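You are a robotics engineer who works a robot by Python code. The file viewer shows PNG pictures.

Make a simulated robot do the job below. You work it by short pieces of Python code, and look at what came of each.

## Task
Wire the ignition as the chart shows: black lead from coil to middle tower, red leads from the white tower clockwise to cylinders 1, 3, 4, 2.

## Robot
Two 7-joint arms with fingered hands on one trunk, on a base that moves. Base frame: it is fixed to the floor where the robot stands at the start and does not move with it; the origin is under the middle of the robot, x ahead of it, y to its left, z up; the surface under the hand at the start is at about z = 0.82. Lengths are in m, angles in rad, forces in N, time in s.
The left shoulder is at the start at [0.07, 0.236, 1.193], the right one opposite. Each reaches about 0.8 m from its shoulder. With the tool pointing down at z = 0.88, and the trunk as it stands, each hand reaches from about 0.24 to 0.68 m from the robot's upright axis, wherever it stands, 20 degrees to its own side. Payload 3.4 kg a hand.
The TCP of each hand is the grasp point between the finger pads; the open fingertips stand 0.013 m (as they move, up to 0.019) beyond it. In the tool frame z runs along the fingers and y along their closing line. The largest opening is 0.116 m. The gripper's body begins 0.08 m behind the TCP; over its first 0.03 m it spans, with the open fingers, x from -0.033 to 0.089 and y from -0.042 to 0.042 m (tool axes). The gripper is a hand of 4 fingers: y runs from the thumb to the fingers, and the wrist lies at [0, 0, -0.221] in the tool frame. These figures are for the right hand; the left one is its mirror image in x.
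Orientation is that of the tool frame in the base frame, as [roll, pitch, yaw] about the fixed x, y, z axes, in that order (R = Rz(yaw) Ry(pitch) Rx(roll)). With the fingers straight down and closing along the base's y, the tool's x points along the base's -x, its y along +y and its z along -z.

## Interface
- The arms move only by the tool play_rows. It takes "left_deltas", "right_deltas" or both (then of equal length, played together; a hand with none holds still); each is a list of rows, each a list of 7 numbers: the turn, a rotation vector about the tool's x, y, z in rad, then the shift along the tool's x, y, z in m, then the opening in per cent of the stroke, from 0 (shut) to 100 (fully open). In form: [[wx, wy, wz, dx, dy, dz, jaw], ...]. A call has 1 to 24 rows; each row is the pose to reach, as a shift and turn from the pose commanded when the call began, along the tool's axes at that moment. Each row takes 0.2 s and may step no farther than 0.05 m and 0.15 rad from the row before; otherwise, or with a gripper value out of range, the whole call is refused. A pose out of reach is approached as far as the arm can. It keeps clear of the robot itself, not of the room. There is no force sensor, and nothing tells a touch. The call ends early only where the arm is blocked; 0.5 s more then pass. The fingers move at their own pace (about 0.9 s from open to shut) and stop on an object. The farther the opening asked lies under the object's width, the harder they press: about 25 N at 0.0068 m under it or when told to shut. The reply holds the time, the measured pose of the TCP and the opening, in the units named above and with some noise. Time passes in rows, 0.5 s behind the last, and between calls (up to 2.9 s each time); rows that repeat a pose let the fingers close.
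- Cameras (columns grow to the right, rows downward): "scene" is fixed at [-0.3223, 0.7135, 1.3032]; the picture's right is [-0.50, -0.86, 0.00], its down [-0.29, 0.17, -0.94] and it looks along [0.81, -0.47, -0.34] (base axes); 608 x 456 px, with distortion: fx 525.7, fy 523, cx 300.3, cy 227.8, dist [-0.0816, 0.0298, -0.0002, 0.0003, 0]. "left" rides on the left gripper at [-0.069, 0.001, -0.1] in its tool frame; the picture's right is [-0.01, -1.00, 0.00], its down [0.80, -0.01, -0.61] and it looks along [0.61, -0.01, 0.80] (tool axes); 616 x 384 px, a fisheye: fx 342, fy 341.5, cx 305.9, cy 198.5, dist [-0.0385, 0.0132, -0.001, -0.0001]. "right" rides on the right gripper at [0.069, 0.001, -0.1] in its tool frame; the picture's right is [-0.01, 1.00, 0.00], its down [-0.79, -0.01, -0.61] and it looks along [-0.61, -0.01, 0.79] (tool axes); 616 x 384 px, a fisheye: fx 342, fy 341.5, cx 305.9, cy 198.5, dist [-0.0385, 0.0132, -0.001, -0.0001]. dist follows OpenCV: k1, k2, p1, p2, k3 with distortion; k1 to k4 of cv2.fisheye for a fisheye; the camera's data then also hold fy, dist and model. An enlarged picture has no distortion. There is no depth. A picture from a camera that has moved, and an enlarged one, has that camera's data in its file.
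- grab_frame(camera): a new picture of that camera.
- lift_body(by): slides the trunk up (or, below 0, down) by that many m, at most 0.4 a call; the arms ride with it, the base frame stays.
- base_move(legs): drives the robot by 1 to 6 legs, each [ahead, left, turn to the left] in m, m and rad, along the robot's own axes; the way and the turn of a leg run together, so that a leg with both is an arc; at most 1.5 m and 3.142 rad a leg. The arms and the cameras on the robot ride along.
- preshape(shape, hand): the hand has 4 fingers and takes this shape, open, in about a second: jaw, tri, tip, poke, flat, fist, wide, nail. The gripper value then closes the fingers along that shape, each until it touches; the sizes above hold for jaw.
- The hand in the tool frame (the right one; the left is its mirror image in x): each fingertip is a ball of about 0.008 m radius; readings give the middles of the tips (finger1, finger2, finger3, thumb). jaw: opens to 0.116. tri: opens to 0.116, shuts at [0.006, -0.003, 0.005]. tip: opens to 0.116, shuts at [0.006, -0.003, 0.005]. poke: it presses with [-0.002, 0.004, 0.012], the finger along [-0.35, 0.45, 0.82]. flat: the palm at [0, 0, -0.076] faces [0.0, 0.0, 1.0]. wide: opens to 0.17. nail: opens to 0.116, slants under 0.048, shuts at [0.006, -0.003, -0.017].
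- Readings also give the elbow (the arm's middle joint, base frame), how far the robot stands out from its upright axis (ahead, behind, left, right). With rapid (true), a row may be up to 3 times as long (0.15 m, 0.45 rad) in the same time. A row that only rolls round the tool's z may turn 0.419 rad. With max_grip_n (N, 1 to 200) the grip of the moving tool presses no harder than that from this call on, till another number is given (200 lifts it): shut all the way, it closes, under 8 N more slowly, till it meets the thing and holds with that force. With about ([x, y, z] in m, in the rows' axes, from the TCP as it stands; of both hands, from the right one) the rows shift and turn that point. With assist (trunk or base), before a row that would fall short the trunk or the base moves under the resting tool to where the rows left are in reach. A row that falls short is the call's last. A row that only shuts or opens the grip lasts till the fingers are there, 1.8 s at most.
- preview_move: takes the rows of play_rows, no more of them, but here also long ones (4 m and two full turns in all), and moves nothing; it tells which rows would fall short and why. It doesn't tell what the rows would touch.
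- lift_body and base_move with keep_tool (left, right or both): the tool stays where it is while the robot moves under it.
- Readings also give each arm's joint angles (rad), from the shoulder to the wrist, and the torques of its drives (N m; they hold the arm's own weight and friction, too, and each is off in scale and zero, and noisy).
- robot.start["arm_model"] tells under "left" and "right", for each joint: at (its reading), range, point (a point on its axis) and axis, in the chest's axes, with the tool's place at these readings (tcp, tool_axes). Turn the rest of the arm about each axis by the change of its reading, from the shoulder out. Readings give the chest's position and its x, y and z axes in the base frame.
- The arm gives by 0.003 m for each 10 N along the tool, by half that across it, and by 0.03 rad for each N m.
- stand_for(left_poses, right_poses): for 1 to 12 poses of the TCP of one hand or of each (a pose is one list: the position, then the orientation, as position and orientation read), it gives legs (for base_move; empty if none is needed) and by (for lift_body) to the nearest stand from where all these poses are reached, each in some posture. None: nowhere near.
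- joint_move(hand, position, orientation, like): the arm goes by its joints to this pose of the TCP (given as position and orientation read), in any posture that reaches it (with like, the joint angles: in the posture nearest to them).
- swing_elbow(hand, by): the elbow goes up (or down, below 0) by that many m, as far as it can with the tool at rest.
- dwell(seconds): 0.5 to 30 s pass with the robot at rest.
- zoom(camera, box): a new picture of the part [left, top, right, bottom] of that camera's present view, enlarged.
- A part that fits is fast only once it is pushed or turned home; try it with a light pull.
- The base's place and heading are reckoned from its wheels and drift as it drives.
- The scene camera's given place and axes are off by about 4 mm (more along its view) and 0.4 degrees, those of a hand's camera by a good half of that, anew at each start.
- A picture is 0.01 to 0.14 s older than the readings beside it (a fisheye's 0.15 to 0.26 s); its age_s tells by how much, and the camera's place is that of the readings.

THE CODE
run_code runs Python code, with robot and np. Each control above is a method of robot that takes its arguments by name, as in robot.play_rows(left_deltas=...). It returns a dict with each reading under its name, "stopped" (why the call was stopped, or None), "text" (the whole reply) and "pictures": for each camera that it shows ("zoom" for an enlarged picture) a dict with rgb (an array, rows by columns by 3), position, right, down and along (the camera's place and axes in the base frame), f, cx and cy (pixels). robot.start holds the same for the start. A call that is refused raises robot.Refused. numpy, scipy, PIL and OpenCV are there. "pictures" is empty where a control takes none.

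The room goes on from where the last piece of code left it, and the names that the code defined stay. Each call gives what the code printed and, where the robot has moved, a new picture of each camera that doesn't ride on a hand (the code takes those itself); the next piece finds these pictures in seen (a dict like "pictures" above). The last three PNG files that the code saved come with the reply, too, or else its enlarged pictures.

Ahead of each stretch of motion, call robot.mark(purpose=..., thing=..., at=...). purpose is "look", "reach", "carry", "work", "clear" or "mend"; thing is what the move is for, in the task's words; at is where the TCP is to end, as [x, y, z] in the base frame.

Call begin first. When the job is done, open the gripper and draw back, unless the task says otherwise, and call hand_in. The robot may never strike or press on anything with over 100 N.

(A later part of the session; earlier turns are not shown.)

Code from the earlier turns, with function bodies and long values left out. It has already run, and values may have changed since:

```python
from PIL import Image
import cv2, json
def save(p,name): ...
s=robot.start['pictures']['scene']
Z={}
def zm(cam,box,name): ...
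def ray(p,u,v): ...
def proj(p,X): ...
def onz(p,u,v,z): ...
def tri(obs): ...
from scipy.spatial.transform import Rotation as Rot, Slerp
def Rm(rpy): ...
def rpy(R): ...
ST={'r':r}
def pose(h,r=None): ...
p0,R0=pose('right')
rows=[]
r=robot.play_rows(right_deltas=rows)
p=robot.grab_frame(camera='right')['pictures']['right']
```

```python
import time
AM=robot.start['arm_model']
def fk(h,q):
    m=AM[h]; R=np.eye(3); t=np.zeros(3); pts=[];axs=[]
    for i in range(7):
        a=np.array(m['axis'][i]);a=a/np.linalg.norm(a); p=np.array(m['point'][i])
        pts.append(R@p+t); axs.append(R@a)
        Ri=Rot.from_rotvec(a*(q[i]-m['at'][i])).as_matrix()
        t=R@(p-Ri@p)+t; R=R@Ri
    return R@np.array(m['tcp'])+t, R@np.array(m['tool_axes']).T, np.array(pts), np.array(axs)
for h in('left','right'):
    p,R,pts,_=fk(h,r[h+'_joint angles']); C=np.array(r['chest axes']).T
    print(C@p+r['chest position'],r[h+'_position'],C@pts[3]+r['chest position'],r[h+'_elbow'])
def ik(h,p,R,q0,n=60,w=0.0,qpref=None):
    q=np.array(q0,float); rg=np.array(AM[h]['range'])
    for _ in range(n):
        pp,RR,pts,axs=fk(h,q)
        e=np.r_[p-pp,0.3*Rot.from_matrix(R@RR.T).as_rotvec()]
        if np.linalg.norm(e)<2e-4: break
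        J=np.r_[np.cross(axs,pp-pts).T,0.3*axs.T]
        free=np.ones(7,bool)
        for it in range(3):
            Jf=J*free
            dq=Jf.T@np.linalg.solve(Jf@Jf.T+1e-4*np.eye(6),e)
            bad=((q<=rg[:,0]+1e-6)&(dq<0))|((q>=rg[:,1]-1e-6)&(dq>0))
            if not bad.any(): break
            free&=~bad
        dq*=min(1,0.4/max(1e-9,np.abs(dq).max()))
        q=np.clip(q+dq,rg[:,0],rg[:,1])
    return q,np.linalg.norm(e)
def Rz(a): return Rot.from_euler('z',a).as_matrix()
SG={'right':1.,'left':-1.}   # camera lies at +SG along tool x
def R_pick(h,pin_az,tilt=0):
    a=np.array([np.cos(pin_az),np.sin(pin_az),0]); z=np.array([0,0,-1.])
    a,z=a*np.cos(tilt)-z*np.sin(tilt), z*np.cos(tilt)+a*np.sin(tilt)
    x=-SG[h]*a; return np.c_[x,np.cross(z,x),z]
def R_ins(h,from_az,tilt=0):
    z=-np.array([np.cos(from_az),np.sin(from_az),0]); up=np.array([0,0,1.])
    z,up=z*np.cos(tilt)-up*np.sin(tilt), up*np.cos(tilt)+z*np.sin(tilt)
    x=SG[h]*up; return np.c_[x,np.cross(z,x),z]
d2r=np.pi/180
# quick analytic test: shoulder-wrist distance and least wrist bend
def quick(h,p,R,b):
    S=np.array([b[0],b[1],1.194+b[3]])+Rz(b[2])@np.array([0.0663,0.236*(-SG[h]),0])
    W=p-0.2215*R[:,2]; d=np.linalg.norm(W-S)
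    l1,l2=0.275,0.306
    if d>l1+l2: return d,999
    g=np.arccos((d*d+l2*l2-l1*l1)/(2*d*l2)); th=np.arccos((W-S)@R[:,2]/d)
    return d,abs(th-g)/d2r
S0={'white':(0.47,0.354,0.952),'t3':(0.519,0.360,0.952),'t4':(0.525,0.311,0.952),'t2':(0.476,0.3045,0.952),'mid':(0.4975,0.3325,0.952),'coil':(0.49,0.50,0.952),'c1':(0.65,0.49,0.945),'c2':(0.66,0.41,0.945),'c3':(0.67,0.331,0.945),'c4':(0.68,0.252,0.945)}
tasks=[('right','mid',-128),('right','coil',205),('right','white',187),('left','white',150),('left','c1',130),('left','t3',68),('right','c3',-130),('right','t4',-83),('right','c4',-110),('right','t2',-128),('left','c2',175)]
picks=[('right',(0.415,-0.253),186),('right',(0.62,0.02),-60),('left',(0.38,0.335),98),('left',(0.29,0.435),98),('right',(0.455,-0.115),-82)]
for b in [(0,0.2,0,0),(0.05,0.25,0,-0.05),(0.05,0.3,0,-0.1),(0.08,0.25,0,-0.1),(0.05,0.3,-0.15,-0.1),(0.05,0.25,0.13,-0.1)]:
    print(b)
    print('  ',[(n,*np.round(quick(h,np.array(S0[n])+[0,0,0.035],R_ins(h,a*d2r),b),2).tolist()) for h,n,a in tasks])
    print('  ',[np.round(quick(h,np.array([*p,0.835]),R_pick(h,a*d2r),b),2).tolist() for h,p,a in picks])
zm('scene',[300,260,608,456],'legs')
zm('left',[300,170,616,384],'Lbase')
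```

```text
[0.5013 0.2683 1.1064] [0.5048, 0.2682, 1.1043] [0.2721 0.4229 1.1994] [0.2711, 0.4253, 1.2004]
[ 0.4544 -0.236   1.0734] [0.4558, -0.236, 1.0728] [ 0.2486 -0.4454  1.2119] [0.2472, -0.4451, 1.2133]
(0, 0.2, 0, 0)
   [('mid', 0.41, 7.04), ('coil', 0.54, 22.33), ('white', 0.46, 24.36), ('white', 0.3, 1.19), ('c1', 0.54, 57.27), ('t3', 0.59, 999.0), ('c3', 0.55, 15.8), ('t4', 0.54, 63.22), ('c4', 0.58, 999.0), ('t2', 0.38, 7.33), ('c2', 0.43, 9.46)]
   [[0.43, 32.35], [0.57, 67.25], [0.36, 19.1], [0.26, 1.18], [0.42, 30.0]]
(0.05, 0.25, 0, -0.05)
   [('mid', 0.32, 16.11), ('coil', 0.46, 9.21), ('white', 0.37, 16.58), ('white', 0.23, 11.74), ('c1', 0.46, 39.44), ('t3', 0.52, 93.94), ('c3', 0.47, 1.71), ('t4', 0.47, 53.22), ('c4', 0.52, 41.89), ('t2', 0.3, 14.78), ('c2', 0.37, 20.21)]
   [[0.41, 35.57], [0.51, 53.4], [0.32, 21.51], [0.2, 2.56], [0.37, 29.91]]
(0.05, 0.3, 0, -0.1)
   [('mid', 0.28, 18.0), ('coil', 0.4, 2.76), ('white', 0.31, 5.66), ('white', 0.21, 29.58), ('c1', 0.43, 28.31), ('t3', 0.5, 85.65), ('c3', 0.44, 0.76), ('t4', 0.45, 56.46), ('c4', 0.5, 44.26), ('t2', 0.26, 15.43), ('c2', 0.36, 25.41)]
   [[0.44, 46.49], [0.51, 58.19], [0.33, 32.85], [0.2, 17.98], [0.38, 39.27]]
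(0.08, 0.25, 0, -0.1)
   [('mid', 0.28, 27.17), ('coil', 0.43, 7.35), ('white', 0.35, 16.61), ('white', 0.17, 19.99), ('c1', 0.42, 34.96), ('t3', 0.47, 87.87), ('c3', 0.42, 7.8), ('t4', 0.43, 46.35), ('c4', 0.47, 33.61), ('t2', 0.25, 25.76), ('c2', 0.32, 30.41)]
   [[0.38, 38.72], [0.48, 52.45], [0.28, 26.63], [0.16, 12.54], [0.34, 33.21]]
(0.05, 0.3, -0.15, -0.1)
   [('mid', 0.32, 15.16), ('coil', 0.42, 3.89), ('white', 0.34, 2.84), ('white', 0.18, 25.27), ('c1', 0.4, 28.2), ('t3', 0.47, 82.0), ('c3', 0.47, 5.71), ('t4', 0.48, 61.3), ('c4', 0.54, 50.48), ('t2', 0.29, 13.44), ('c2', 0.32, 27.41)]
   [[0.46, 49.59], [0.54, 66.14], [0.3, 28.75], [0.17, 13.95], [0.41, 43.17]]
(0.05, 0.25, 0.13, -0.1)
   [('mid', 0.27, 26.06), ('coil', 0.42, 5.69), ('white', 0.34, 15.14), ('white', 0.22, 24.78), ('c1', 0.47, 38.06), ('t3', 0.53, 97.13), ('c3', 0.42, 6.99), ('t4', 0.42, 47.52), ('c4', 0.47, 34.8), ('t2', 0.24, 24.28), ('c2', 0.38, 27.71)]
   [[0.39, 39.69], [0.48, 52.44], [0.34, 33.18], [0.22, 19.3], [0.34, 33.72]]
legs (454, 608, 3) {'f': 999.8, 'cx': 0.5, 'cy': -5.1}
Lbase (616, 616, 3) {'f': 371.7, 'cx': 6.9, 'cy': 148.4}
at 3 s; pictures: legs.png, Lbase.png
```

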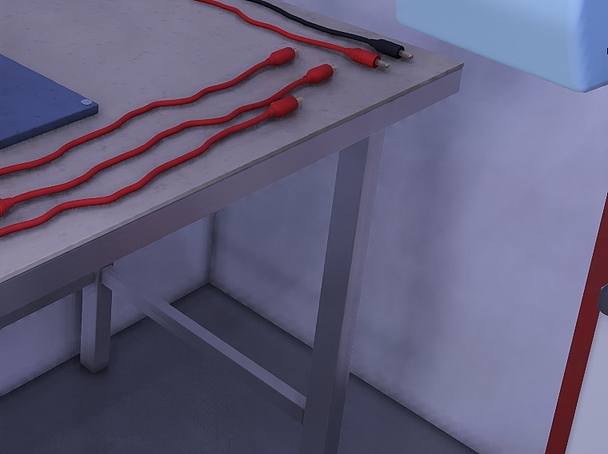

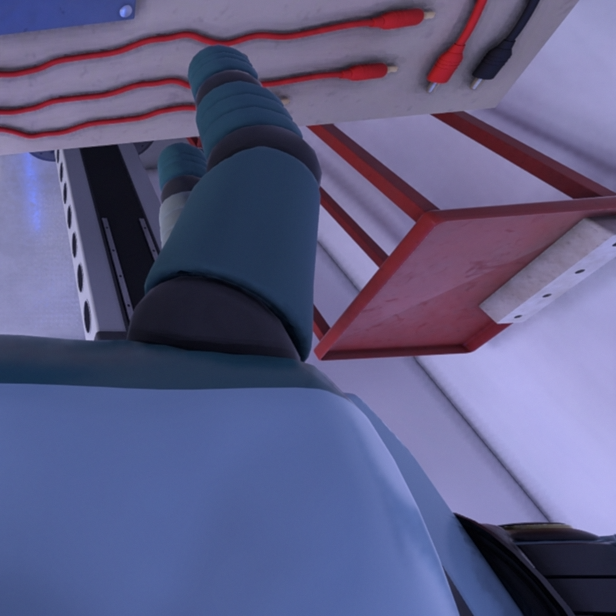

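```python
GR={'right':30.,'left':100.}
def rows_from(h,path,jaws):
    p0,R0=pose(h); out=[]; prev=np.zeros(3)
    for (p,R),j in zip(path,jaws):
        w=Rot.from_matrix(R0.T@R).as_rotvec(); n=np.linalg.norm(w)
        if n>1e-6:
            w2=w-2*np.pi*w/n
            if np.linalg.norm(w2-prev)<np.linalg.norm(w-prev): w=w2
        prev=w; out.append([*map(float,w),*map(float,R0.T@(p-p0)),float(j)])
    return out
def ease(n,a=0.25):
    t=(np.arange(n)+0.5)/n; v=np.minimum(1,np.minimum(t,1-t)/a); c=np.cumsum(v); return c/c[-1]
def show(r,h=None):
    for k in r:
        if k in('time','stopped','robot x, y, heading','chest position') or (h and k.startswith(h)): print(k,':',r[k])
def play(h,rows,**kw):
    r=robot.play_rows(**{h+'_deltas':rows},**kw); ST['r']=r; GR[h]=rows[-1][6]
    if r['stopped']: print('STOPPED',r['stopped'])
    return r
p0,R0=pose('right')
az=185.8*d2r; a=np.array([np.cos(az),np.sin(az),0])
tipK=np.array([0.376,-0.2564,0.831])
goal=tipK-a*0.053; goal[2]=0.895
n=14; f=ease(n)
path=[(p0+(goal-p0)*u, Rz(az*u)@R0) for u in f]
path[-1]=(goal,R_pick('right',az))
rows=rows_from('right',path,[30]*n)
print(np.array(rows)[[0,6,7,-2,-1]])
pv=robot.preview_move(right_deltas=rows); print(pv['text'])
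```

```text
[[ 0.      0.     -0.0438  0.0004 -0.0002  0.0024 30.    ]
 [ 0.0016  0.0007 -1.6214  0.0135 -0.0076  0.0889 30.    ]
 [ 0.0019  0.0008 -1.9282  0.016  -0.009   0.1057 30.    ]
 [ 0.0032  0.0013 -3.199   0.0265 -0.0149  0.1754 30.    ]
 [ 0.0016  0.0007 -3.2422  0.0269 -0.0151  0.1778 30.    ]]
every row is in reach
right fingertips at the last pose, as now bent (base frame): [[0.451, -0.277, 0.89], [0.413, -0.281, 0.89], [0.407, -0.225, 0.89], [0.445, -0.223, 0.891]]
at 3 s; pictures: scene
```

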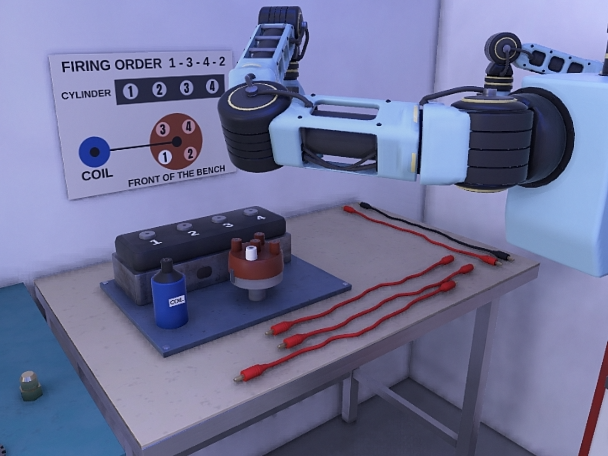

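```python
robot.mark(purpose='reach',thing='black lead',at=[0.429,-0.251,0.834])
try:
    r=play('right',rows)
except robot.Refused as e:
    print('refused',e)
    n=24; f=ease(n,0.08)
    path=[(p0+(goal-p0)*u, Rz(az*u)@R0) for u in f]; path[-1]=(goal,R_pick('right',az))
    r=play('right',rows_from('right',path,[30]*n))
show(r,'right')
def grab(h,name=None):
    g=robot.grab_frame(camera=h); p=g['pictures'][h]
    if name: Image.fromarray(p['rgb']).resize((p['rgb'].shape[1]*2,p['rgb'].shape[0]*2),Image.LANCZOS).save(name+'.png')
    return p
r2=grab('right','r')
def zat(cam,X,half,name,pic=None):
    pic=pic or (s if cam=='scene' else robot.grab_frame(camera=cam)['pictures'][cam])
    u,v=proj(pic,X); hw,hh=(half*4/3,half) if cam=='scene' else (half,half)
    W,H=pic['rgb'].shape[1],pic['rgb'].shape[0]
    u=np.clip(u,hw,W-hw); v=np.clip(v,hh,H-hh)
    g=robot.zoom(camera=cam,box=[int(u-hw),int(v-hh),int(u+hw),int(v+hh)]); z=g['pictures']['zoom']; z['reply']={k:v for k,v in g.items() if k!='pictures'}; Z[name]=z; save(z,name+'.png'); return z
zat('right',[0.405,-0.24,0.833],75,'K1')
zat('scene',[0.42,-0.25,0.90],60,'sK1');
print(Z['K1']['reply'].keys())
```

```text
refused row 3 steps farther than a row can; nothing moved
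stopped : None
time : 8.8
right_position : [0.4292, -0.2516, 0.8952]
right_orientation : [3.14, -0.003, 0.097]
right_finger_gap : 0.0359
right_shape : tip
right_fingertips : [[0.0191, 0.0262, 0.0041], [-0.0191, 0.0263, 0.0046], [-0.0188, -0.0259, 0.0043], [0.0187, -0.0248, 0.0038]]
right_joint angles : [1.351, 1.105, -1.562, 1.988, -1.744, 1.438, -0.773]
right_joint torques : [8.61, 0.66, 4.89, -0.34, 0.2, -0.07, 0.11]
right_elbow : [0.2138, -0.4637, 1.1632]
right joints allow a turn about the tool's z of : [3.665, -2.094]
robot x, y, heading : [0.0026, 0.0017, 0.002]
chest position : [0.0042, -0.0002, 1.1936]
dict_keys(['stopped', 'text', '3.81 times; it has an f, cx and cy of its own'])
at 9 s; pictures: scene, r.png, K1.png, sK1.png
```

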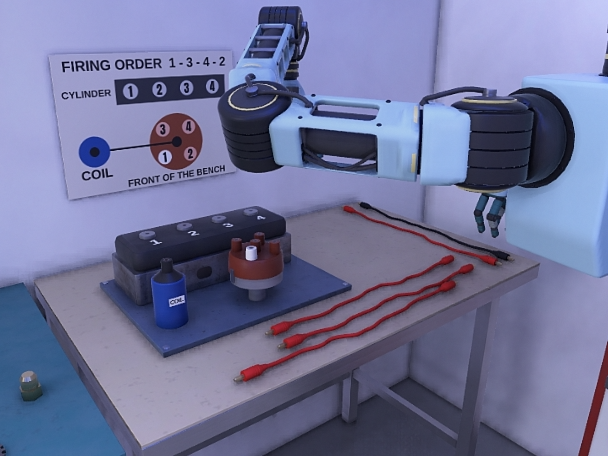

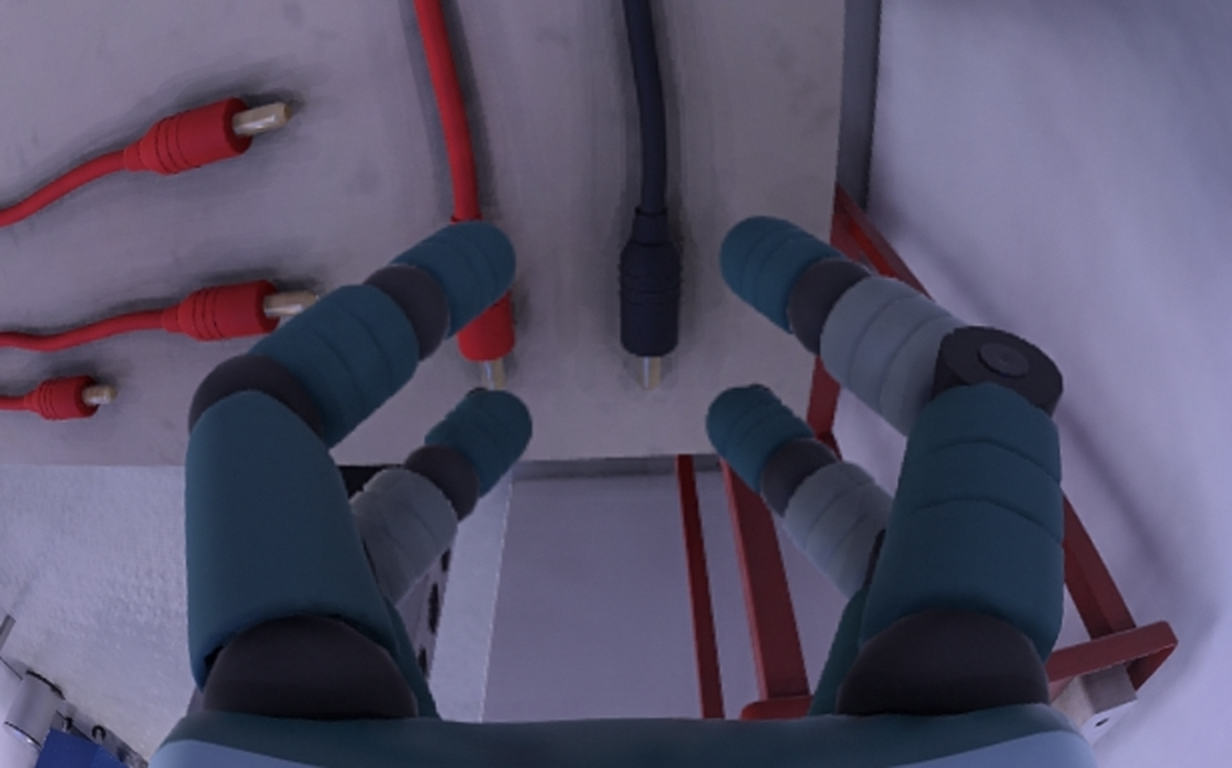

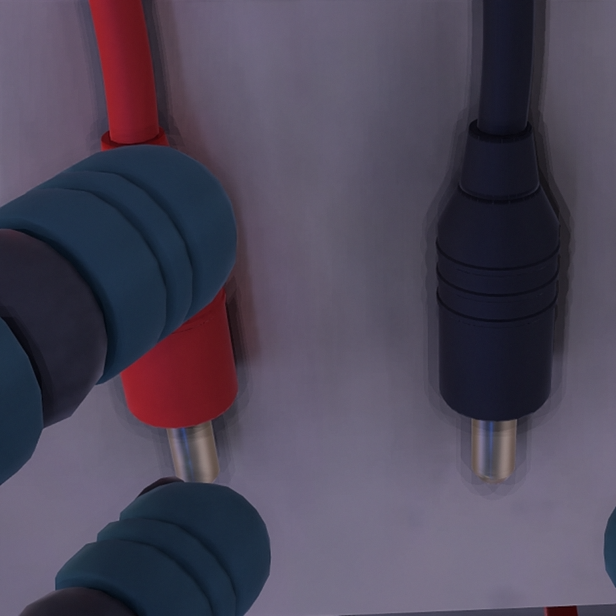

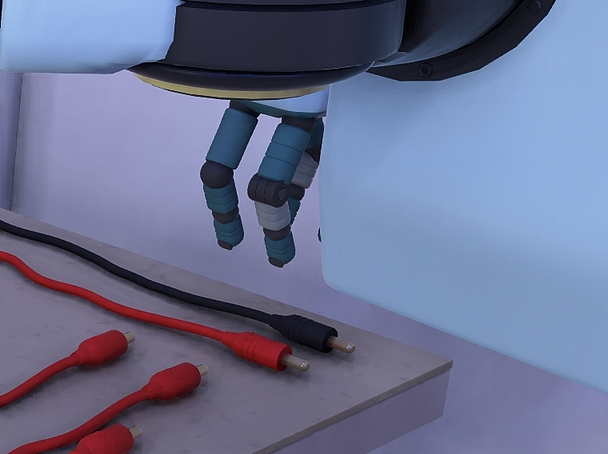

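```python
from scipy.optimize import least_squares
from scipy import ndimage as ndi
def projN(p,X):
    X=np.asarray(X,float)-p['position']; d=X@p['along']
    return np.stack([p['cx']+p['f']*(X@p['right'])/d, p['cy']+p['f']*(X@p['down'])/d],-1)
DIM=dict(rp=3.5,lp=16.,rb=9.,lb=41.,lc=50.,rc=5.5,ln=58.,rn=4.5)
def parts(D):
    return [[(0,D['rp']-1.5),(1.5,D['rp']),(D['lp']+1,D['rp'])],
            [(D['lp'],D['rb']-0.6),(D['lp']+0.6,D['rb']),(D['lb'],D['rb']),(D['lc'],D['rc'])],
            [(D['lc']-0.1,D['rc']),(D['ln'],D['rn'])]]
TH=np.linspace(0,2*np.pi,48,endpoint=False)
def frame(a):
    a=a/np.linalg.norm(a); e=np.cross(a,[0.31,0.53,0.79]); e/=np.linalg.norm(e); return a,e,np.cross(a,e)
from scipy.spatial import ConvexHull
def hulls(p,tip,a,D=None):
    # a: direction in which the pin points
    a,e1,e2=frame(np.array(a,float)); out=[]
    for pr in parts(D or DIM):
        P=np.concatenate([tip-a*sx*1e-3+rr*1e-3*(np.outer(np.cos(TH),e1)+np.outer(np.sin(TH),e2)) for sx,rr in pr])
        uv=projN(p,P); out.append(uv[ConvexHull(uv).vertices])
    return out
def sd(H,Q):
    E=np.roll(H,-1,0)-H; N=np.c_[E[:,1],-E[:,0]]; N/=np.linalg.norm(N,axis=1)[:,None]+1e-12
    return ((Q[:,None,:]-H[None])*N[None]).sum(-1).max(1)
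def outline(Hs,step=4):
    out=[]
    for i,H in enumerate(Hs):
        C=np.r_[H,H[:1]]; L=np.r_[0,np.cumsum(np.linalg.norm(np.diff(C,axis=0),axis=1))]
        t=np.arange(0,L[-1],step); g=lambda t:np.c_[np.interp(t%L[-1],L,C[:,0]),np.interp(t%L[-1],L,C[:,1])]
        Q=g(t); Tn=g(t+1)-g(t-1); N=np.c_[Tn[:,1],-Tn[:,0]]; N/=np.linalg.norm(N,axis=1)[:,None]
        ok=np.ones(len(Q),bool)
        for j,G in enumerate(Hs):
            if j!=i: ok&=sd(G,Q)>2
        out+= [(q,n,i) for q,n in zip(Q[ok],N[ok])]
    return np.array([o[0] for o in out]),np.array([o[1] for o in out]),np.array([o[2] for o in out])
def lab(p):
    if 'lab' not in p:
        L=cv2.cvtColor(p['rgb'],cv2.COLOR_RGB2LAB).astype(float); p['lab']=np.stack([ndi.gaussian_filter(L[...,k],0.8) for k in range(3)],-1)
    return p['lab']
def edges(p,Q,N,w,thr=2.0):
    L=lab(p); t=np.arange(-w,w+0.01,0.25); X=Q[:,None,:]+t[None,:,None]*N[:,None,:]
    V=np.stack([ndi.map_coordinates(L[...,k],[X[...,1],X[...,0]],order=1,mode='nearest') for k in range(3)],-1)
    G=np.linalg.norm(ndi.gaussian_filter1d(V,2,axis=1,order=1),axis=-1)*4
    k=(G*(1-0.3*(t/w)**2)).argmax(1); g=G[np.arange(len(Q)),k]; E=Q+t[k][:,None]*N
    h,wd=L.shape[:2]
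    ok=(g>thr)&(k>1)&(k<len(t)-2)&(E[:,0]>2)&(E[:,1]>2)&(E[:,0]<wd-3)&(E[:,1]<h-3)
    return E,ok
def pres(p,tip,a,E,I,D=None):
    Hs=hulls(p,tip,a,D); out=np.zeros(len(E))
    for i in range(3):
        m=I==i
        if m.any(): out[m]=sd(Hs[i],E[m])
    return out
def plug_edges(p,tip,a,w,D=None,mask=None):
    Q,N,I=outline(hulls(p,tip,a,D)); E,ok=edges(p,Q,N,w)
    if mask is not None: ok&=mask(E,I)
    return E[ok],I[ok]
def fit_plug(p,tip,a,ws=(14,8,4,3),D=None,mask=None,flat=True,sz=0.004):
    tip0=np.array(tip,float); a0,e1,e2=frame(np.array(a,float)); x=np.zeros(5)
    def un(x):
        a=a0+x[3]*e1+x[4]*e2; a/=np.linalg.norm(a); return tip0+x[:3]*1e-3,a
    for w in ws:
        E,I=plug_edges(p,*un(x),w,D,mask)
        def f(x):
            t,a=un(x); return np.r_[pres(p,t,a,E,I,D),(a[2]/0.005 if flat else 0),x[2]*1e-3/sz]
        o=least_squares(f,x,loss='soft_l1' if w>5 else 'cauchy',f_scale=1.0,x_scale=[1,1,1,.02,.02]); x=o.x
    t,a=un(x); rs=pres(p,t,a,E,I,D)
    return dict(tip=t,a=a,E=E,I=I,res=float(np.median(np.abs(rs))),n=len(E),p=p)
def draw(p,items,name,sc=1,pts=(),crop=None):
    im=cv2.resize(p['rgb'],None,fx=sc,fy=sc,interpolation=cv2.INTER_CUBIC).copy()
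    for it in items:
        Q,_,_=outline(hulls(p,it['tip'],it['a']),3)
        for q in Q: cv2.circle(im,tuple(np.int32((q+0.5)*sc-0.5+0.5)),0 if sc==1 else 1,(0,255,0),-1)
    for q in pts: cv2.circle(im,tuple(np.int32((np.array(q)+0.5)*sc)),1,(255,255,0),-1)
    if name: Image.fromarray(im).save(name+'.png')
    return im
def init2(p,tp,nk,z=0.832):
    t=onz(p,*tp,z); n=onz(p,*nk,z); a=t-n; return t,a/np.linalg.norm(a)
zat('right',[0.455,-0.125,0.832],55,'A2b'); zat('right',[0.397,-0.125,0.832],55,'B2b')
F={}
F['A2','RA2']=fit_plug(Z['RA2'],*init2(Z['RA2'],(114,355),(414,296)))
F['K','K1']=fit_plug(Z['K1'],*init2(Z['K1'],(493,475),(501,135)))
for k,v in F.items(): print(k,v['tip'],v['a'],v['res'],v['n'])
im=np.concatenate([draw(v['p'],[v],None) for v in F.values()],1); Image.fromarray(im).save('fit.png')
```

```text
('A2', 'RA2') [ 0.4601 -0.1621  0.8253] [ 0.1573 -0.9861  0.0545] 1.0424756406467202 182
('K', 'K1') [ 0.3807 -0.2685  0.8315] [-0.9908 -0.1135 -0.0732] 0.6464033169563608 184
at 9 s; pictures: A2b.png, B2b.png, fit.png
```

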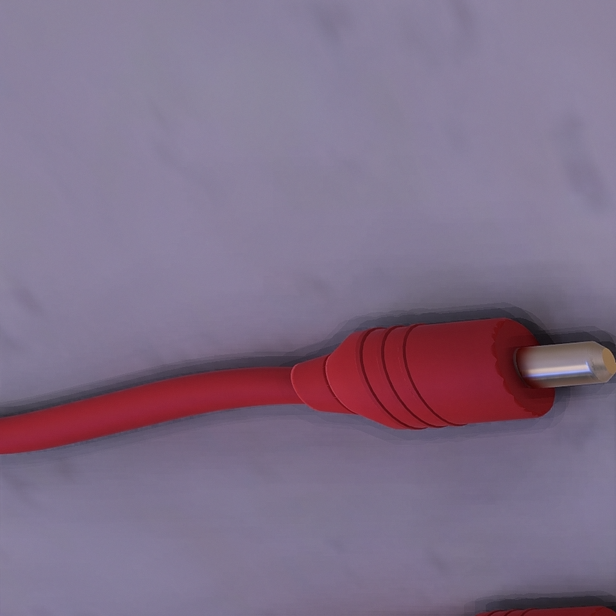

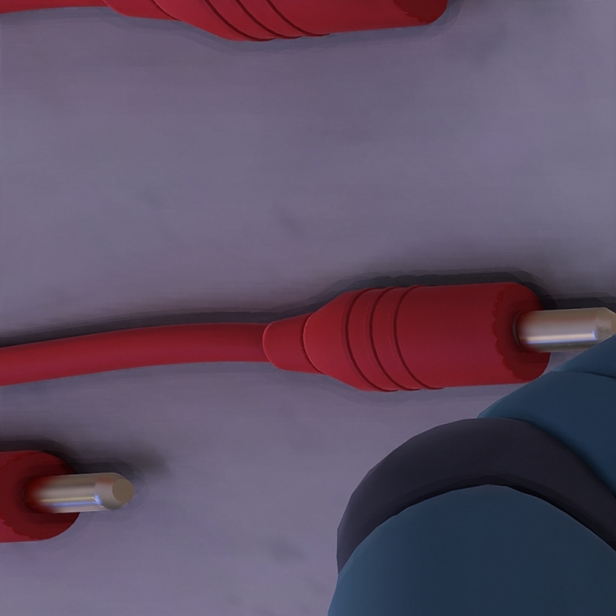

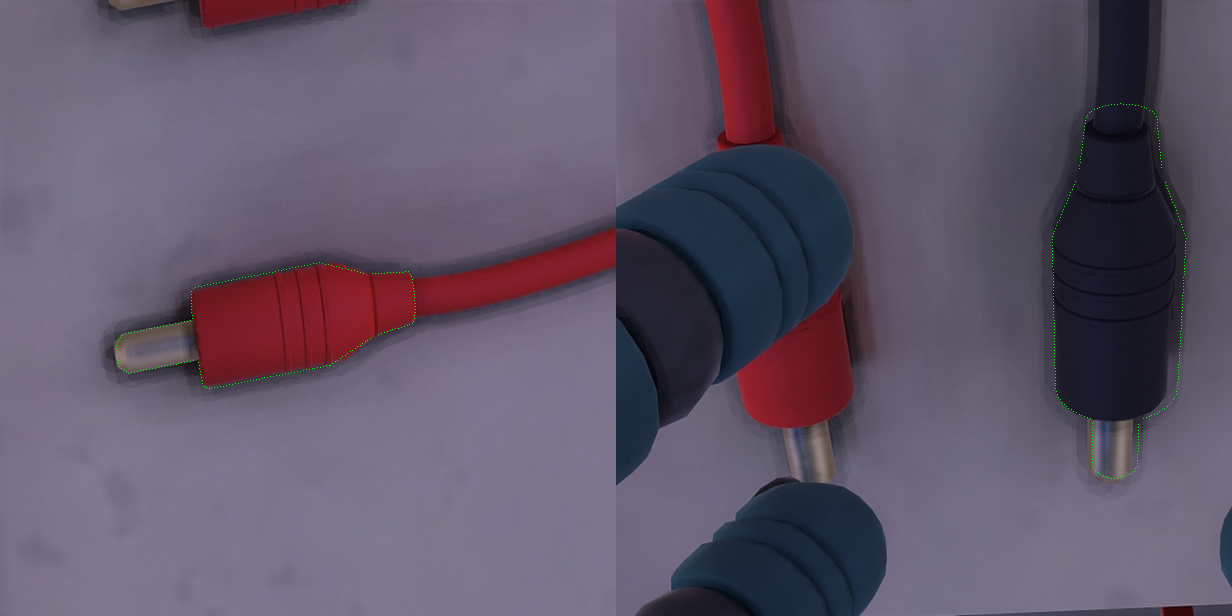

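```python
print(tri([(Z['RA2'],114,355),(Z['A2b'],615,365)]),tri([(Z['RA2'],414,296),(Z['A2b'],305,385)]))
print(tri([(Z['RD'],229,302),(Z['K1'],501,137)]))
def fit_plug(p,tip,a,ws=(10,6,4,3),D=None,mask=None,flat=True,sz=0.01):
    tip0=np.array(tip,float); a0,e1,e2=frame(np.array(a,float)); x=np.zeros(5)
    def un(x):
        a=a0+x[3]*e1+x[4]*e2; a/=np.linalg.norm(a); return tip0+x[:3]*1e-3,a
    for w in ws:
        E,I=plug_edges(p,*un(x),w,D,mask)
        def f(x):
            t,a=un(x); rs=pres(p,t,a,E,I,D); rs=np.sign(rs)*np.sqrt(2*(np.sqrt(1+rs**2)-1)) if w>5 else np.sign(rs)*np.sqrt(np.log1p(rs**2))
            return np.r_[rs,(a[2]/0.004 if flat else 0),x[2]*1e-3/sz]
        x=least_squares(f,x,x_scale=[1,1,1,.02,.02]).x
    t,a=un(x); rs=pres(p,t,a,E,I,D)
    return dict(tip=t,a=a,E=E,I=I,res=float(np.median(np.abs(rs))),n=len(E),p=p)
DIM.update(rb=8.6,rp=3.4,rc=5.5,rn=4.4)
F={}
spec=[('A2','RA2',(114,355),(414,296)),('A2','A2b',(618,365),(305,385)),('K','K1',(493,472),(501,140)),('K','RD',(150,-28),(229,302)),('D','RD',(405,-65),(470,268)),('B2','B2b',(625,325),(275,348)),
('A','Lplugs',(334,230),(515,205)),('B','Lplugs',(351,355),(522,337)),('C','Lplugs',(92,463),(251,446)),
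('A','plugs',(229,153),(376,93)),('B','plugs',(295,223),(445,161)),('C','plugs',(62,400),(237,325)),
('A2','Lright',(358,263),(217,283)),('B2','Lright',(272,390),(143,404)),('D','Lright',(349,442),(421,331)),('K','Lright',(450,435),(537,321)),
('A2','plugsB',(184,129),(88,166)),('B2','plugsB',(301,181),(203,221)),('D','plugsB',(465,178),(331,131)),('K','plugsB',(537,149),(407,103)),('C2','plugsB',(195,281),(85,325)),
('Df','plugsC',(90,165),(191,202)),('Kf','plugsC',(214,136),(312,172)),('Df','Rfar',(427,366),(401,247)),('Kf','Rfar',(218,382),(187,262))]
for n,pn,t,k in spec:
    v=F[n,pn]=fit_plug(Z[pn],*init2(Z[pn],t,k,0.827),ws=(5,4,3)); print(n,pn,v['tip'],v['a'],round(v['res'],2),v['n'])
ims=[]
for pn in ['RA2','A2b','K1','RD','B2b','Lright']:
    ims.append(draw(Z[pn],[v for (n,q),v in F.items() if q==pn],None))
Image.fromarray(np.concatenate([np.concatenate(ims[:3],1),np.concatenate(ims[3:],1)],0)).save('fit.png')
```

```text
(array([ 0.4587, -0.1637,  0.8279]), [0.001246824822584625, 0.0012468248225845954]) (array([ 0.4495, -0.1054,  0.8284]), [0.00039177290527750815, 0.00039177290527743995])
(array([ 0.4339, -0.2613,  0.8301]), [0.0010651881577804158, 0.00106518815778045])
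A2 RA2 [ 0.46   -0.1626  0.8265] [ 0.1673 -0.9859  0.0008] 0.55 184
A2 A2b [ 0.4582 -0.1629  0.8266] [ 0.1669 -0.986  -0.0023] 0.54 173
K K1 [ 0.3766 -0.2683  0.8273] [-0.9949 -0.1008 -0.0019] 0.72 192
K RD [ 0.3849 -0.2693  0.8173] [-0.9937 -0.1118  0.0001] 0.72 151
D RD [ 0.3778 -0.221   0.8242] [-0.9862 -0.1656 -0.    ] 0.98 137
B2 B2b [ 0.3992 -0.1641  0.8265] [ 0.1491 -0.9888 -0.0022] 0.4 176
A Lplugs [0.37   0.3783 0.8229] [-0.1509  0.9885 -0.0004] 0.47 107
B Lplugs [0.3228 0.3792 0.8236] [-0.1291  0.9916 -0.0003] 0.46 99
C Lplugs [0.2761 0.4779 0.8243] [-0.1372  0.9905  0.0003] 0.31 85
A plugs [0.3864 0.3706 0.8275] [-0.1524  0.9883 -0.0016] 0.48 89
B plugs [0.3431 0.3694 0.8244] [-0.1326  0.9912 -0.0012] 0.46 91
C plugs [0.2934 0.4699 0.8263] [-0.1425  0.9898 -0.0019] 0.52 109
A2 Lright [ 0.4556 -0.1611  0.8242] [ 0.1552 -0.9879  0.0007] 0.26 78
B2 Lright [ 0.3959 -0.1632  0.8232] [ 0.1368 -0.9906  0.0007] 0.29 70
D Lright [ 0.3665 -0.2222  0.8222] [-0.9909 -0.1347 -0.0002] 0.4 79
K Lright [ 0.3728 -0.2648  0.8256] [-0.9947 -0.1024 -0.    ] 0.32 82
A2 plugsB [ 0.4656 -0.1616  0.8302] [ 0.1469 -0.9891  0.002 ] 0.4 60
B2 plugsB [ 0.4089 -0.1649  0.8285] [ 0.1175 -0.9931  0.0012] 0.46 60
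D plugsB [ 0.3855 -0.2291  0.8248] [-0.9916 -0.1295 -0.0014] 0.29 80
K plugsB [ 0.3857 -0.2701  0.8277] [-0.9949 -0.1013 -0.0014] 0.44 76
C2 plugsB [ 0.3791 -0.0795  0.8203] [ 0.1298 -0.9915 -0.0002] 0.26 66
Df plugsC [ 0.9148 -0.1489  0.8318] [0.9923 0.1238 0.0011] 0.4 61
Kf plugsC [ 0.9126 -0.2082  0.835 ] [0.9962 0.0873 0.0002] 0.38 58
Df Rfar [ 0.9067 -0.145   0.8284] [0.9899 0.1415 0.0013] 0.49 73
Kf Rfar [ 0.9145 -0.2108  0.8285] [0.9946 0.1039 0.0013] 0.51 74
at 9 s; pictures: fit.png
```

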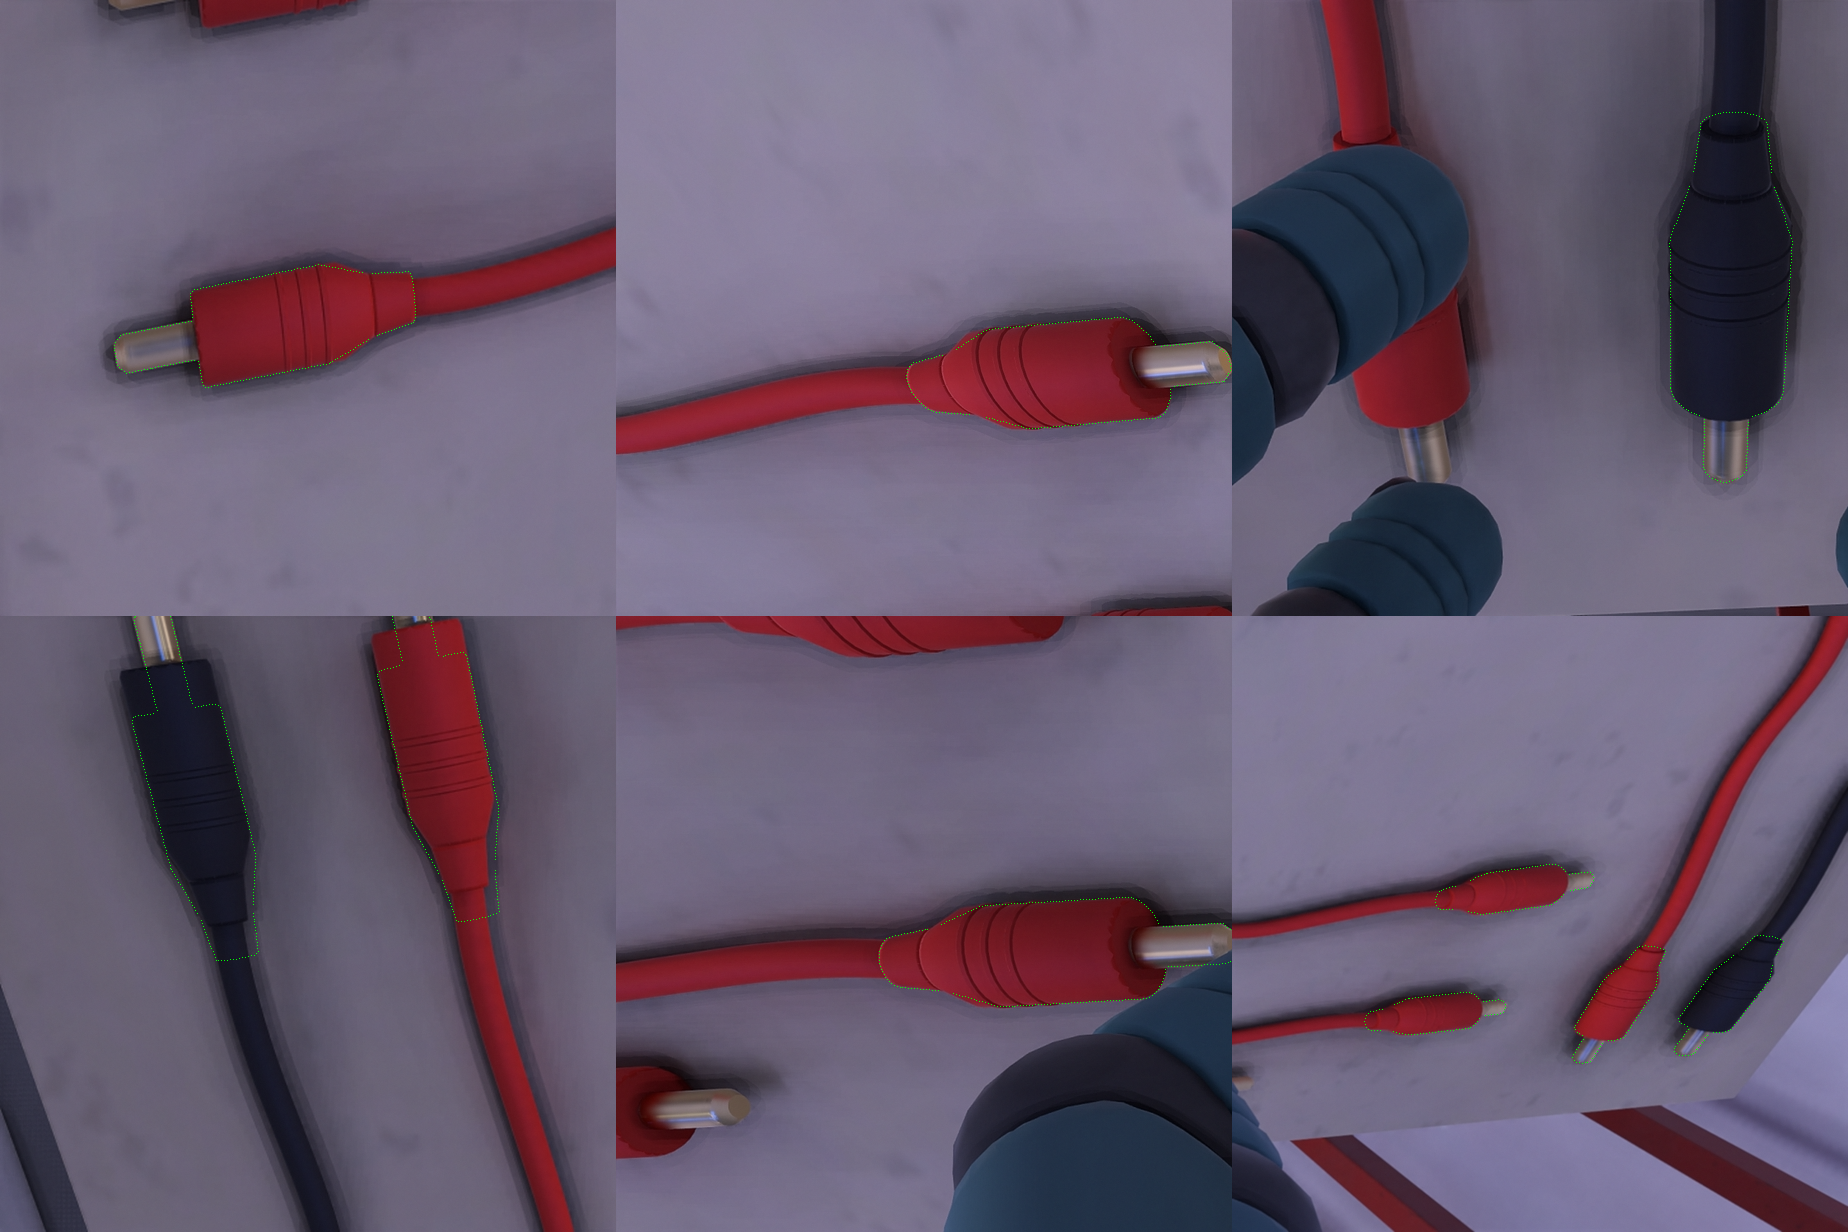

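```python
g=robot.grab_frame(camera='right'); print([k for k in g])
TIPS={}
ims=[]
for h in('right','left'):
    p,R=pose(h); pic=robot.grab_frame(camera=h)['pictures'][h]
    for i,t in enumerate(ST['r'][h+'_fingertips']):
        X=p+R@np.array(t); z=zat(h,X,48,f'tip_{h}{i}',pic); TIPS[h,i]=(z,X)
        im=z['rgb'].copy()
        d=X-z['position']; a,e1,e2=frame(d); L=np.linalg.norm(d); rr=0.008
        C=z['position']+d*(1-(rr/L)**2); P=C+rr*np.sqrt(1-(rr/L)**2)*(np.outer(np.cos(TH),e1)+np.outer(np.sin(TH),e2))
        for q in projN(z,P): cv2.circle(im,tuple(np.int32(q+0.5)),1,(0,255,0),-1)
        ims.append(cv2.resize(im,(462,462),interpolation=cv2.INTER_AREA))
Image.fromarray(np.concatenate([np.concatenate(ims[:4],1),np.concatenate(ims[4:],1)],0)).save('fit.png')
import os
for h in('right','left'):
    for i in range(4): os.remove(f'tip_{h}{i}.png')
```

```text
['stopped', 'text', 'taken', 'pictures']
at 9 s; pictures: fit.png
```

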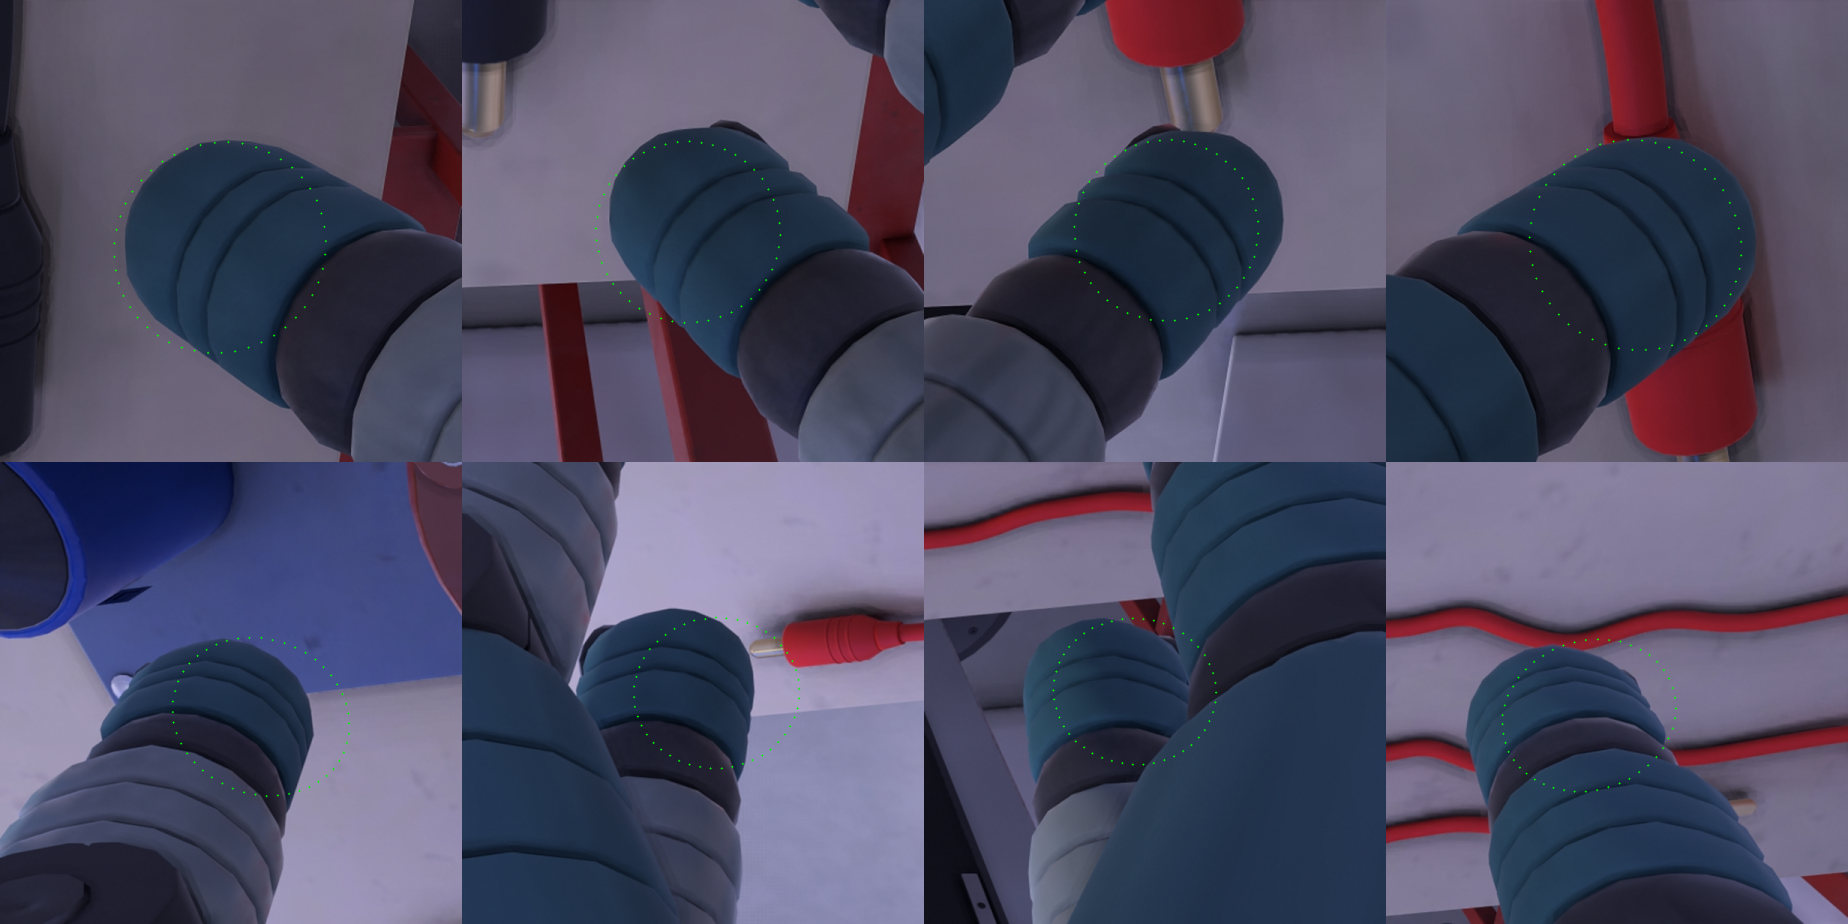

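```python
def adj(p,d):
    C=np.c_[p['right'],p['down'],p['along']]; U,_,Vt=np.linalg.svd(C); C=U@Vt
    C2=C@Rot.from_rotvec(np.array(d[3:6])*1e-3).as_matrix(); q=dict(p)
    q['position']=np.array(p['position'])+C@np.array(d[:3])*1e-3; q['right'],q['down'],q['along']=C2.T; return q
camof={'RA2':('right','r0'),'Rfar':('right','r0'),'Rcyl':('right','r0'),'A2b':('right','r2'),'K1':('right','r2'),'B2b':('right','r2'),
 'Lplugs':('left','l0'),'Lright':('left','l0'),'Ldist':('left','l0'),'Lcoil':('left','l0'),
 'plugs':('scene',None),'plugsB':('scene',None),'plugsC':('scene',None),'dist':('scene',None),'cyl':('scene',None)}
PO=[(n,pn,v) for (n,pn),v in F.items() if pn!='RD' and n!='C2']
PT=[('white','dist',255,128),('white','Ldist',225,514),('t3','dist',171,82),('t3','Ldist',152,297),('t4','dist',300,49),('t4','Ldist',376,267),('t2','dist',386,93),('t2','Ldist',423,492),('mid','dist',278,88),('mid','Ldist',295,400),
('coil','cyl',148,326),('coil','Lcoil',211,417),('c4','cyl',489,128),('c4','Rcyl',295,358),('c3','cyl',361,155),('c3','Rcyl',527,335)]
TP={('right',0):(231,246),('right',1):(240,220),('right',2):(267,221),('right',3):(264,244),('left',0):(224,257),('left',1):(209,223),('left',2):(181,230),('left',3):(168,262)}
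V={}
for c in('scene','left','right','r0','r2','l0'): V[c]=np.zeros(6)
for n,pn,v in PO: V['p'+n]=np.r_[v['tip'][:2]*1e3,np.arctan2(v['a'][1],v['a'][0])*100]
V['z']=np.array([827.,0,0]); V['dim']=np.array(list(DIM.values()))
for n in S0:
    if n not in('c1','c2'): V['s'+n]=np.array(S0[n])*1e3
keys=list(V); sizes=[len(V[k]) for k in keys]; x0=np.concatenate([V[k] for k in keys])
def unpack(x): return dict(zip(keys,np.split(x,np.cumsum(sizes)[:-1])))
def rob(rs): return np.sign(rs)*np.sqrt(np.log1p(rs**2))
def fB(x,verbose=False):
    W=unpack(x); out=[]; D=dict(zip(DIM,W['dim'])); cams={}
    for pn,(c,k) in camof.items(): cams[pn]=adj(Z[pn],W[c]+(W[k] if k else 0))
    for n,pn,v in PO:
        q=W['p'+n]; t=np.r_[q[:2],W['z'][0]]*1e-3; a=np.array([np.cos(q[2]/100),np.sin(q[2]/100),0])
        rs=pres(cams[pn],t,a,v['E'][::2],v['I'][::2],D); out.append(0.4*(rs if MODE==0 else np.sign(rs)*np.sqrt(2*(np.sqrt(1+rs**2)-1))))
        if verbose: print(n,pn,np.round(np.median(np.abs(rs)),2),end='; ')
    for n,pn,u,v in PT:
        e=projN(cams[pn],W['s'+n]*1e-3)-[u,v]; out.append(e/1.0)
        if verbose: print(n,pn,np.round(e,1),end='; ')
    for (h,i),uv in TP.items():
        z,X=TIPS[h,i]; e=projN(adj(z,W[h]),X)-np.array(uv)*616/462; out.append(e/8)
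        if verbose: print(h,i,np.round(e,1),end='; ')
    out+=[W['scene']/[3,3,5,5,5,5],W['left']/[2,2,2.5,3,3,3],W['right']/[2,2,2.5,3,3,3],W['z'][1:]]
    for k in('r0','r2','l0'): out.append(W[k]/[.3,.3,.3,1,1,1])
    return np.concatenate(out)
MODE=1
t0=time.time(); o=least_squares(fB,x0,max_nfev=25); W=unpack(o.x); print(time.time()-t0); fB(o.x,True); print()
sdv=unpack(np.sqrt(np.diag(np.linalg.inv(o.jac.T@o.jac))))
for k in keys: print(k,np.round(W[k],2),np.round(sdv[k],1))
```

```text
67.23275899887085
A2 RA2 0.33; A2 A2b 0.37; K K1 0.5; B2 B2b 0.3; A Lplugs 0.34; B Lplugs 0.32; C Lplugs 0.38; A plugs 0.44; B plugs 0.43; C plugs 0.38; A2 Lright 0.28; B2 Lright 0.35; D Lright 0.36; K Lright 0.29; A2 plugsB 0.31; B2 plugsB 0.47; D plugsB 0.2; K plugsB 0.32; Df plugsC 0.35; Kf plugsC 0.49; Df Rfar 0.3; Kf Rfar 0.36; white dist [-0.2 -0. ]; white Ldist [0.1 0. ]; t3 dist [-0.4 -0.1]; t3 Ldist [0.2 0.1]; t4 dist [-0.3 -0. ]; t4 Ldist [0.2 0.1]; t2 dist [ 0. -0.]; t2 Ldist [-0. -0.]; mid dist [-0.1 -0. ]; mid Ldist [0.1 0. ]; coil cyl [0.6 0.4]; coil Lcoil [-0.4 -0. ]; c4 cyl [-0.1 -0.1]; c4 Rcyl [-0.  -0.1]; c3 cyl [0.2 0.3]; c3 Rcyl [0.1 0.2]; right 0 [ 1.1 -5.5]; right 1 [-0.5  6.6]; right 2 [-10.    8.4]; right 3 [ 4.4 -0.5]; left 0 [ 1.5 -4.6]; left 1 [11.5  9.2]; left 2 [-10.4   1.6]; left 3 [-4.1 -8.1]; 
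scene [ 4.22  3.12 -4.35 -3.02 -0.41 -5.81] [1.7 0.9 1.6 0.7 1.5 0.7]
left [ 3.53  0.16  0.28  1.8   2.64 -2.44] [0.4 0.4 0.5 2.  1.3 1.3]
right [-1.4   0.79 -0.38  3.07  0.36  6.67] [0.3 0.4 0.5 1.7 1.7 1.4]
r0 [ 0.09 -0.08 -0.    0.55  0.35  0.53] [0.3 0.3 0.3 0.9 0.9 0.9]
r2 [-0.03 -0.08  0.06  0.09 -0.14  0.2 ] [0.3 0.3 0.3 1.  1.  0.9]
l0 [ 0.1   0.04 -0.18  0.2   0.31 -0.12] [0.3 0.3 0.3 0.9 0.9 0.9]
pA2 [ 458.81 -162.21 -140.94] [0.3 0.3 0.3]
pK [ 376.34 -266.93 -304.52] [0.4 0.4 0.3]
pB2 [ 400.12 -163.4  -142.87] [0.4 0.4 0.4]
pA [372.62 372.56 172.76] [0.8 0.6 0.8]
pB [325.49 373.41 170.8 ] [0.9 0.6 0.9]
pC [278.54 471.3  171.89] [1.  0.7 0.8]
pD [ 371.21 -220.35 -300.56] [0.5 0.6 1.3]
pDf [ 906.04 -147.12   13.64] [1.2 0.9 0.9]
pKf [ 912.95 -212.91    9.9 ] [1.2 1.  0.9]
z [827.29   0.    -0.  ] [0.6 1.  1. ]
dim [ 3.44 15.92  8.52 42.11 50.79  5.33 57.89  4.23] [0.1 0.2 0.  0.4 0.5 0.1 0.2 0.1]
swhite [467.27 351.4  948.64] [0.6 0.6 0.7]
st3 [517.5  358.48 948.66] [0.6 0.6 0.7]
st4 [524.25 308.09 948.82] [0.5 0.5 0.7]
st2 [473.66 301.31 948.78] [0.6 0.5 0.7]
smid [495.48 329.91 948.56] [0.6 0.6 0.7]
scoil [487.75 500.1  948.88] [0.8 0.8 0.7]
sc3 [669.25 333.24 943.25] [1.  0.9 0.8]
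sc4 [680.05 254.19 942.92] [0.9 0.8 0.8]
at 9 s; pictures: none, as the robot has not moved
```

```python
CAL={c:W[c].copy() for c in('scene','left','right')}
DIM.update(dict(zip(DIM,[3.5,16,8.5,42,50.8,5.35,58,4.25])))
SOCK={n[1:]:W[n]*1e-3 for n in keys if n[0]=='s' and n!='scene'}
sc=adj(Z['cyl'],CAL['scene'])
SOCK['c1']=onz(sc,71,220,0.9431); SOCK['c2']=onz(sc,222,187,0.9431); print(SOCK)
PL={n[1:]:(np.r_[W[n][:2]*1e-3,0.8273],W[n][2]/100) for n in keys if n[0]=='p'}
def slerp(Ra,Rb,u): return Ra@Rot.from_rotvec(Rot.from_matrix(Ra.T@Rb).as_rotvec()*u).as_matrix()
def grasp_pose(h,tip,az,back=0.053,z=0.8325):
    g=np.array(tip)-back*np.array([np.cos(az),np.sin(az),0]); g[2]=z; return g,R_pick(h,az)
def descend(h,g,Rg,jaw=21,n=5):
    p0,R0=pose(h); f=ease(n,0.35); path=[]
    for u in f:
        w=min(1,u/0.6); w=1-(1-w)**1.5
        path.append((np.r_[p0[:2]+(g[:2]-p0[:2])*w,p0[2]+(g[2]-p0[2])*u],slerp(R0,Rg,w)))
    return play(h,rows_from(h,path,[jaw]*n))
def zc(cam,X,half,name):
    z=zat(cam,X,half,name,None if cam!='scene' else s); q=adj(z,CAL[cam]); Z[name]=q; return q
def intool(h,v):
    p,R=pose(h); return np.round(R.T@(v['tip']-p)*1e3,1),np.round(R.T@v['a'],3)
g,Rg=grasp_pose('right',*PL['K']); print(g)
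robot.mark(purpose='reach',thing='black lead',at=g.tolist())
r=descend('right',g,Rg); show(r,'right')
p=grab('right','r')
z=zc('right',g+[-0.015,0,-0.005],95,'K2')
az=PL['K'][1]; v=dict(tip=PL['K'][0],a=np.array([np.cos(az),np.sin(az),0]))
draw(z,[v],'K2')
zc('scene',g,40,'sK1');
```

```text
{'white': array([0.4673, 0.3514, 0.9486]), 't3': array([0.5175, 0.3585, 0.9487]), 't4': array([0.5243, 0.3081, 0.9488]), 't2': array([0.4737, 0.3013, 0.9488]), 'mid': array([0.4955, 0.3299, 0.9486]), 'coil': array([0.4877, 0.5001, 0.9489]), 'c3': array([0.6692, 0.3332, 0.9433]), 'c4': array([0.6801, 0.2542, 0.9429]), 'c1': array([0.6466, 0.4916, 0.9431]), 'c2': array([0.6572, 0.4129, 0.9431])}
[ 0.4291 -0.2618  0.8325]
stopped : None
time : 10.3
right_position : [0.4282, -0.2601, 0.8336]
right_orientation : [-3.142, -0.001, 0.097]
right_finger_gap : 0.0243
right_shape : tip
right_fingertips : [[0.0193, 0.0199, 0.0042], [-0.0189, 0.02, 0.0055], [-0.0189, -0.0198, 0.0042], [0.0186, -0.0205, 0.0055]]
right_joint angles : [1.239, 1.079, -1.614, 1.902, -1.838, 1.306, -0.806]
right_joint torques : [5.67, 1.8, 2.79, -0.47, 0.16, -0.05, 0.03]
right_elbow : [0.2158, -0.4636, 1.1431]
right joints allow a turn about the tool's z of : [3.84, -2.094]
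robot x, y, heading : [0.0026, 0.0017, 0.002]
chest position : [0.0032, -0.0008, 1.1943]
at 10 s; pictures: scene, r.png, K2.png, sK1.png
```

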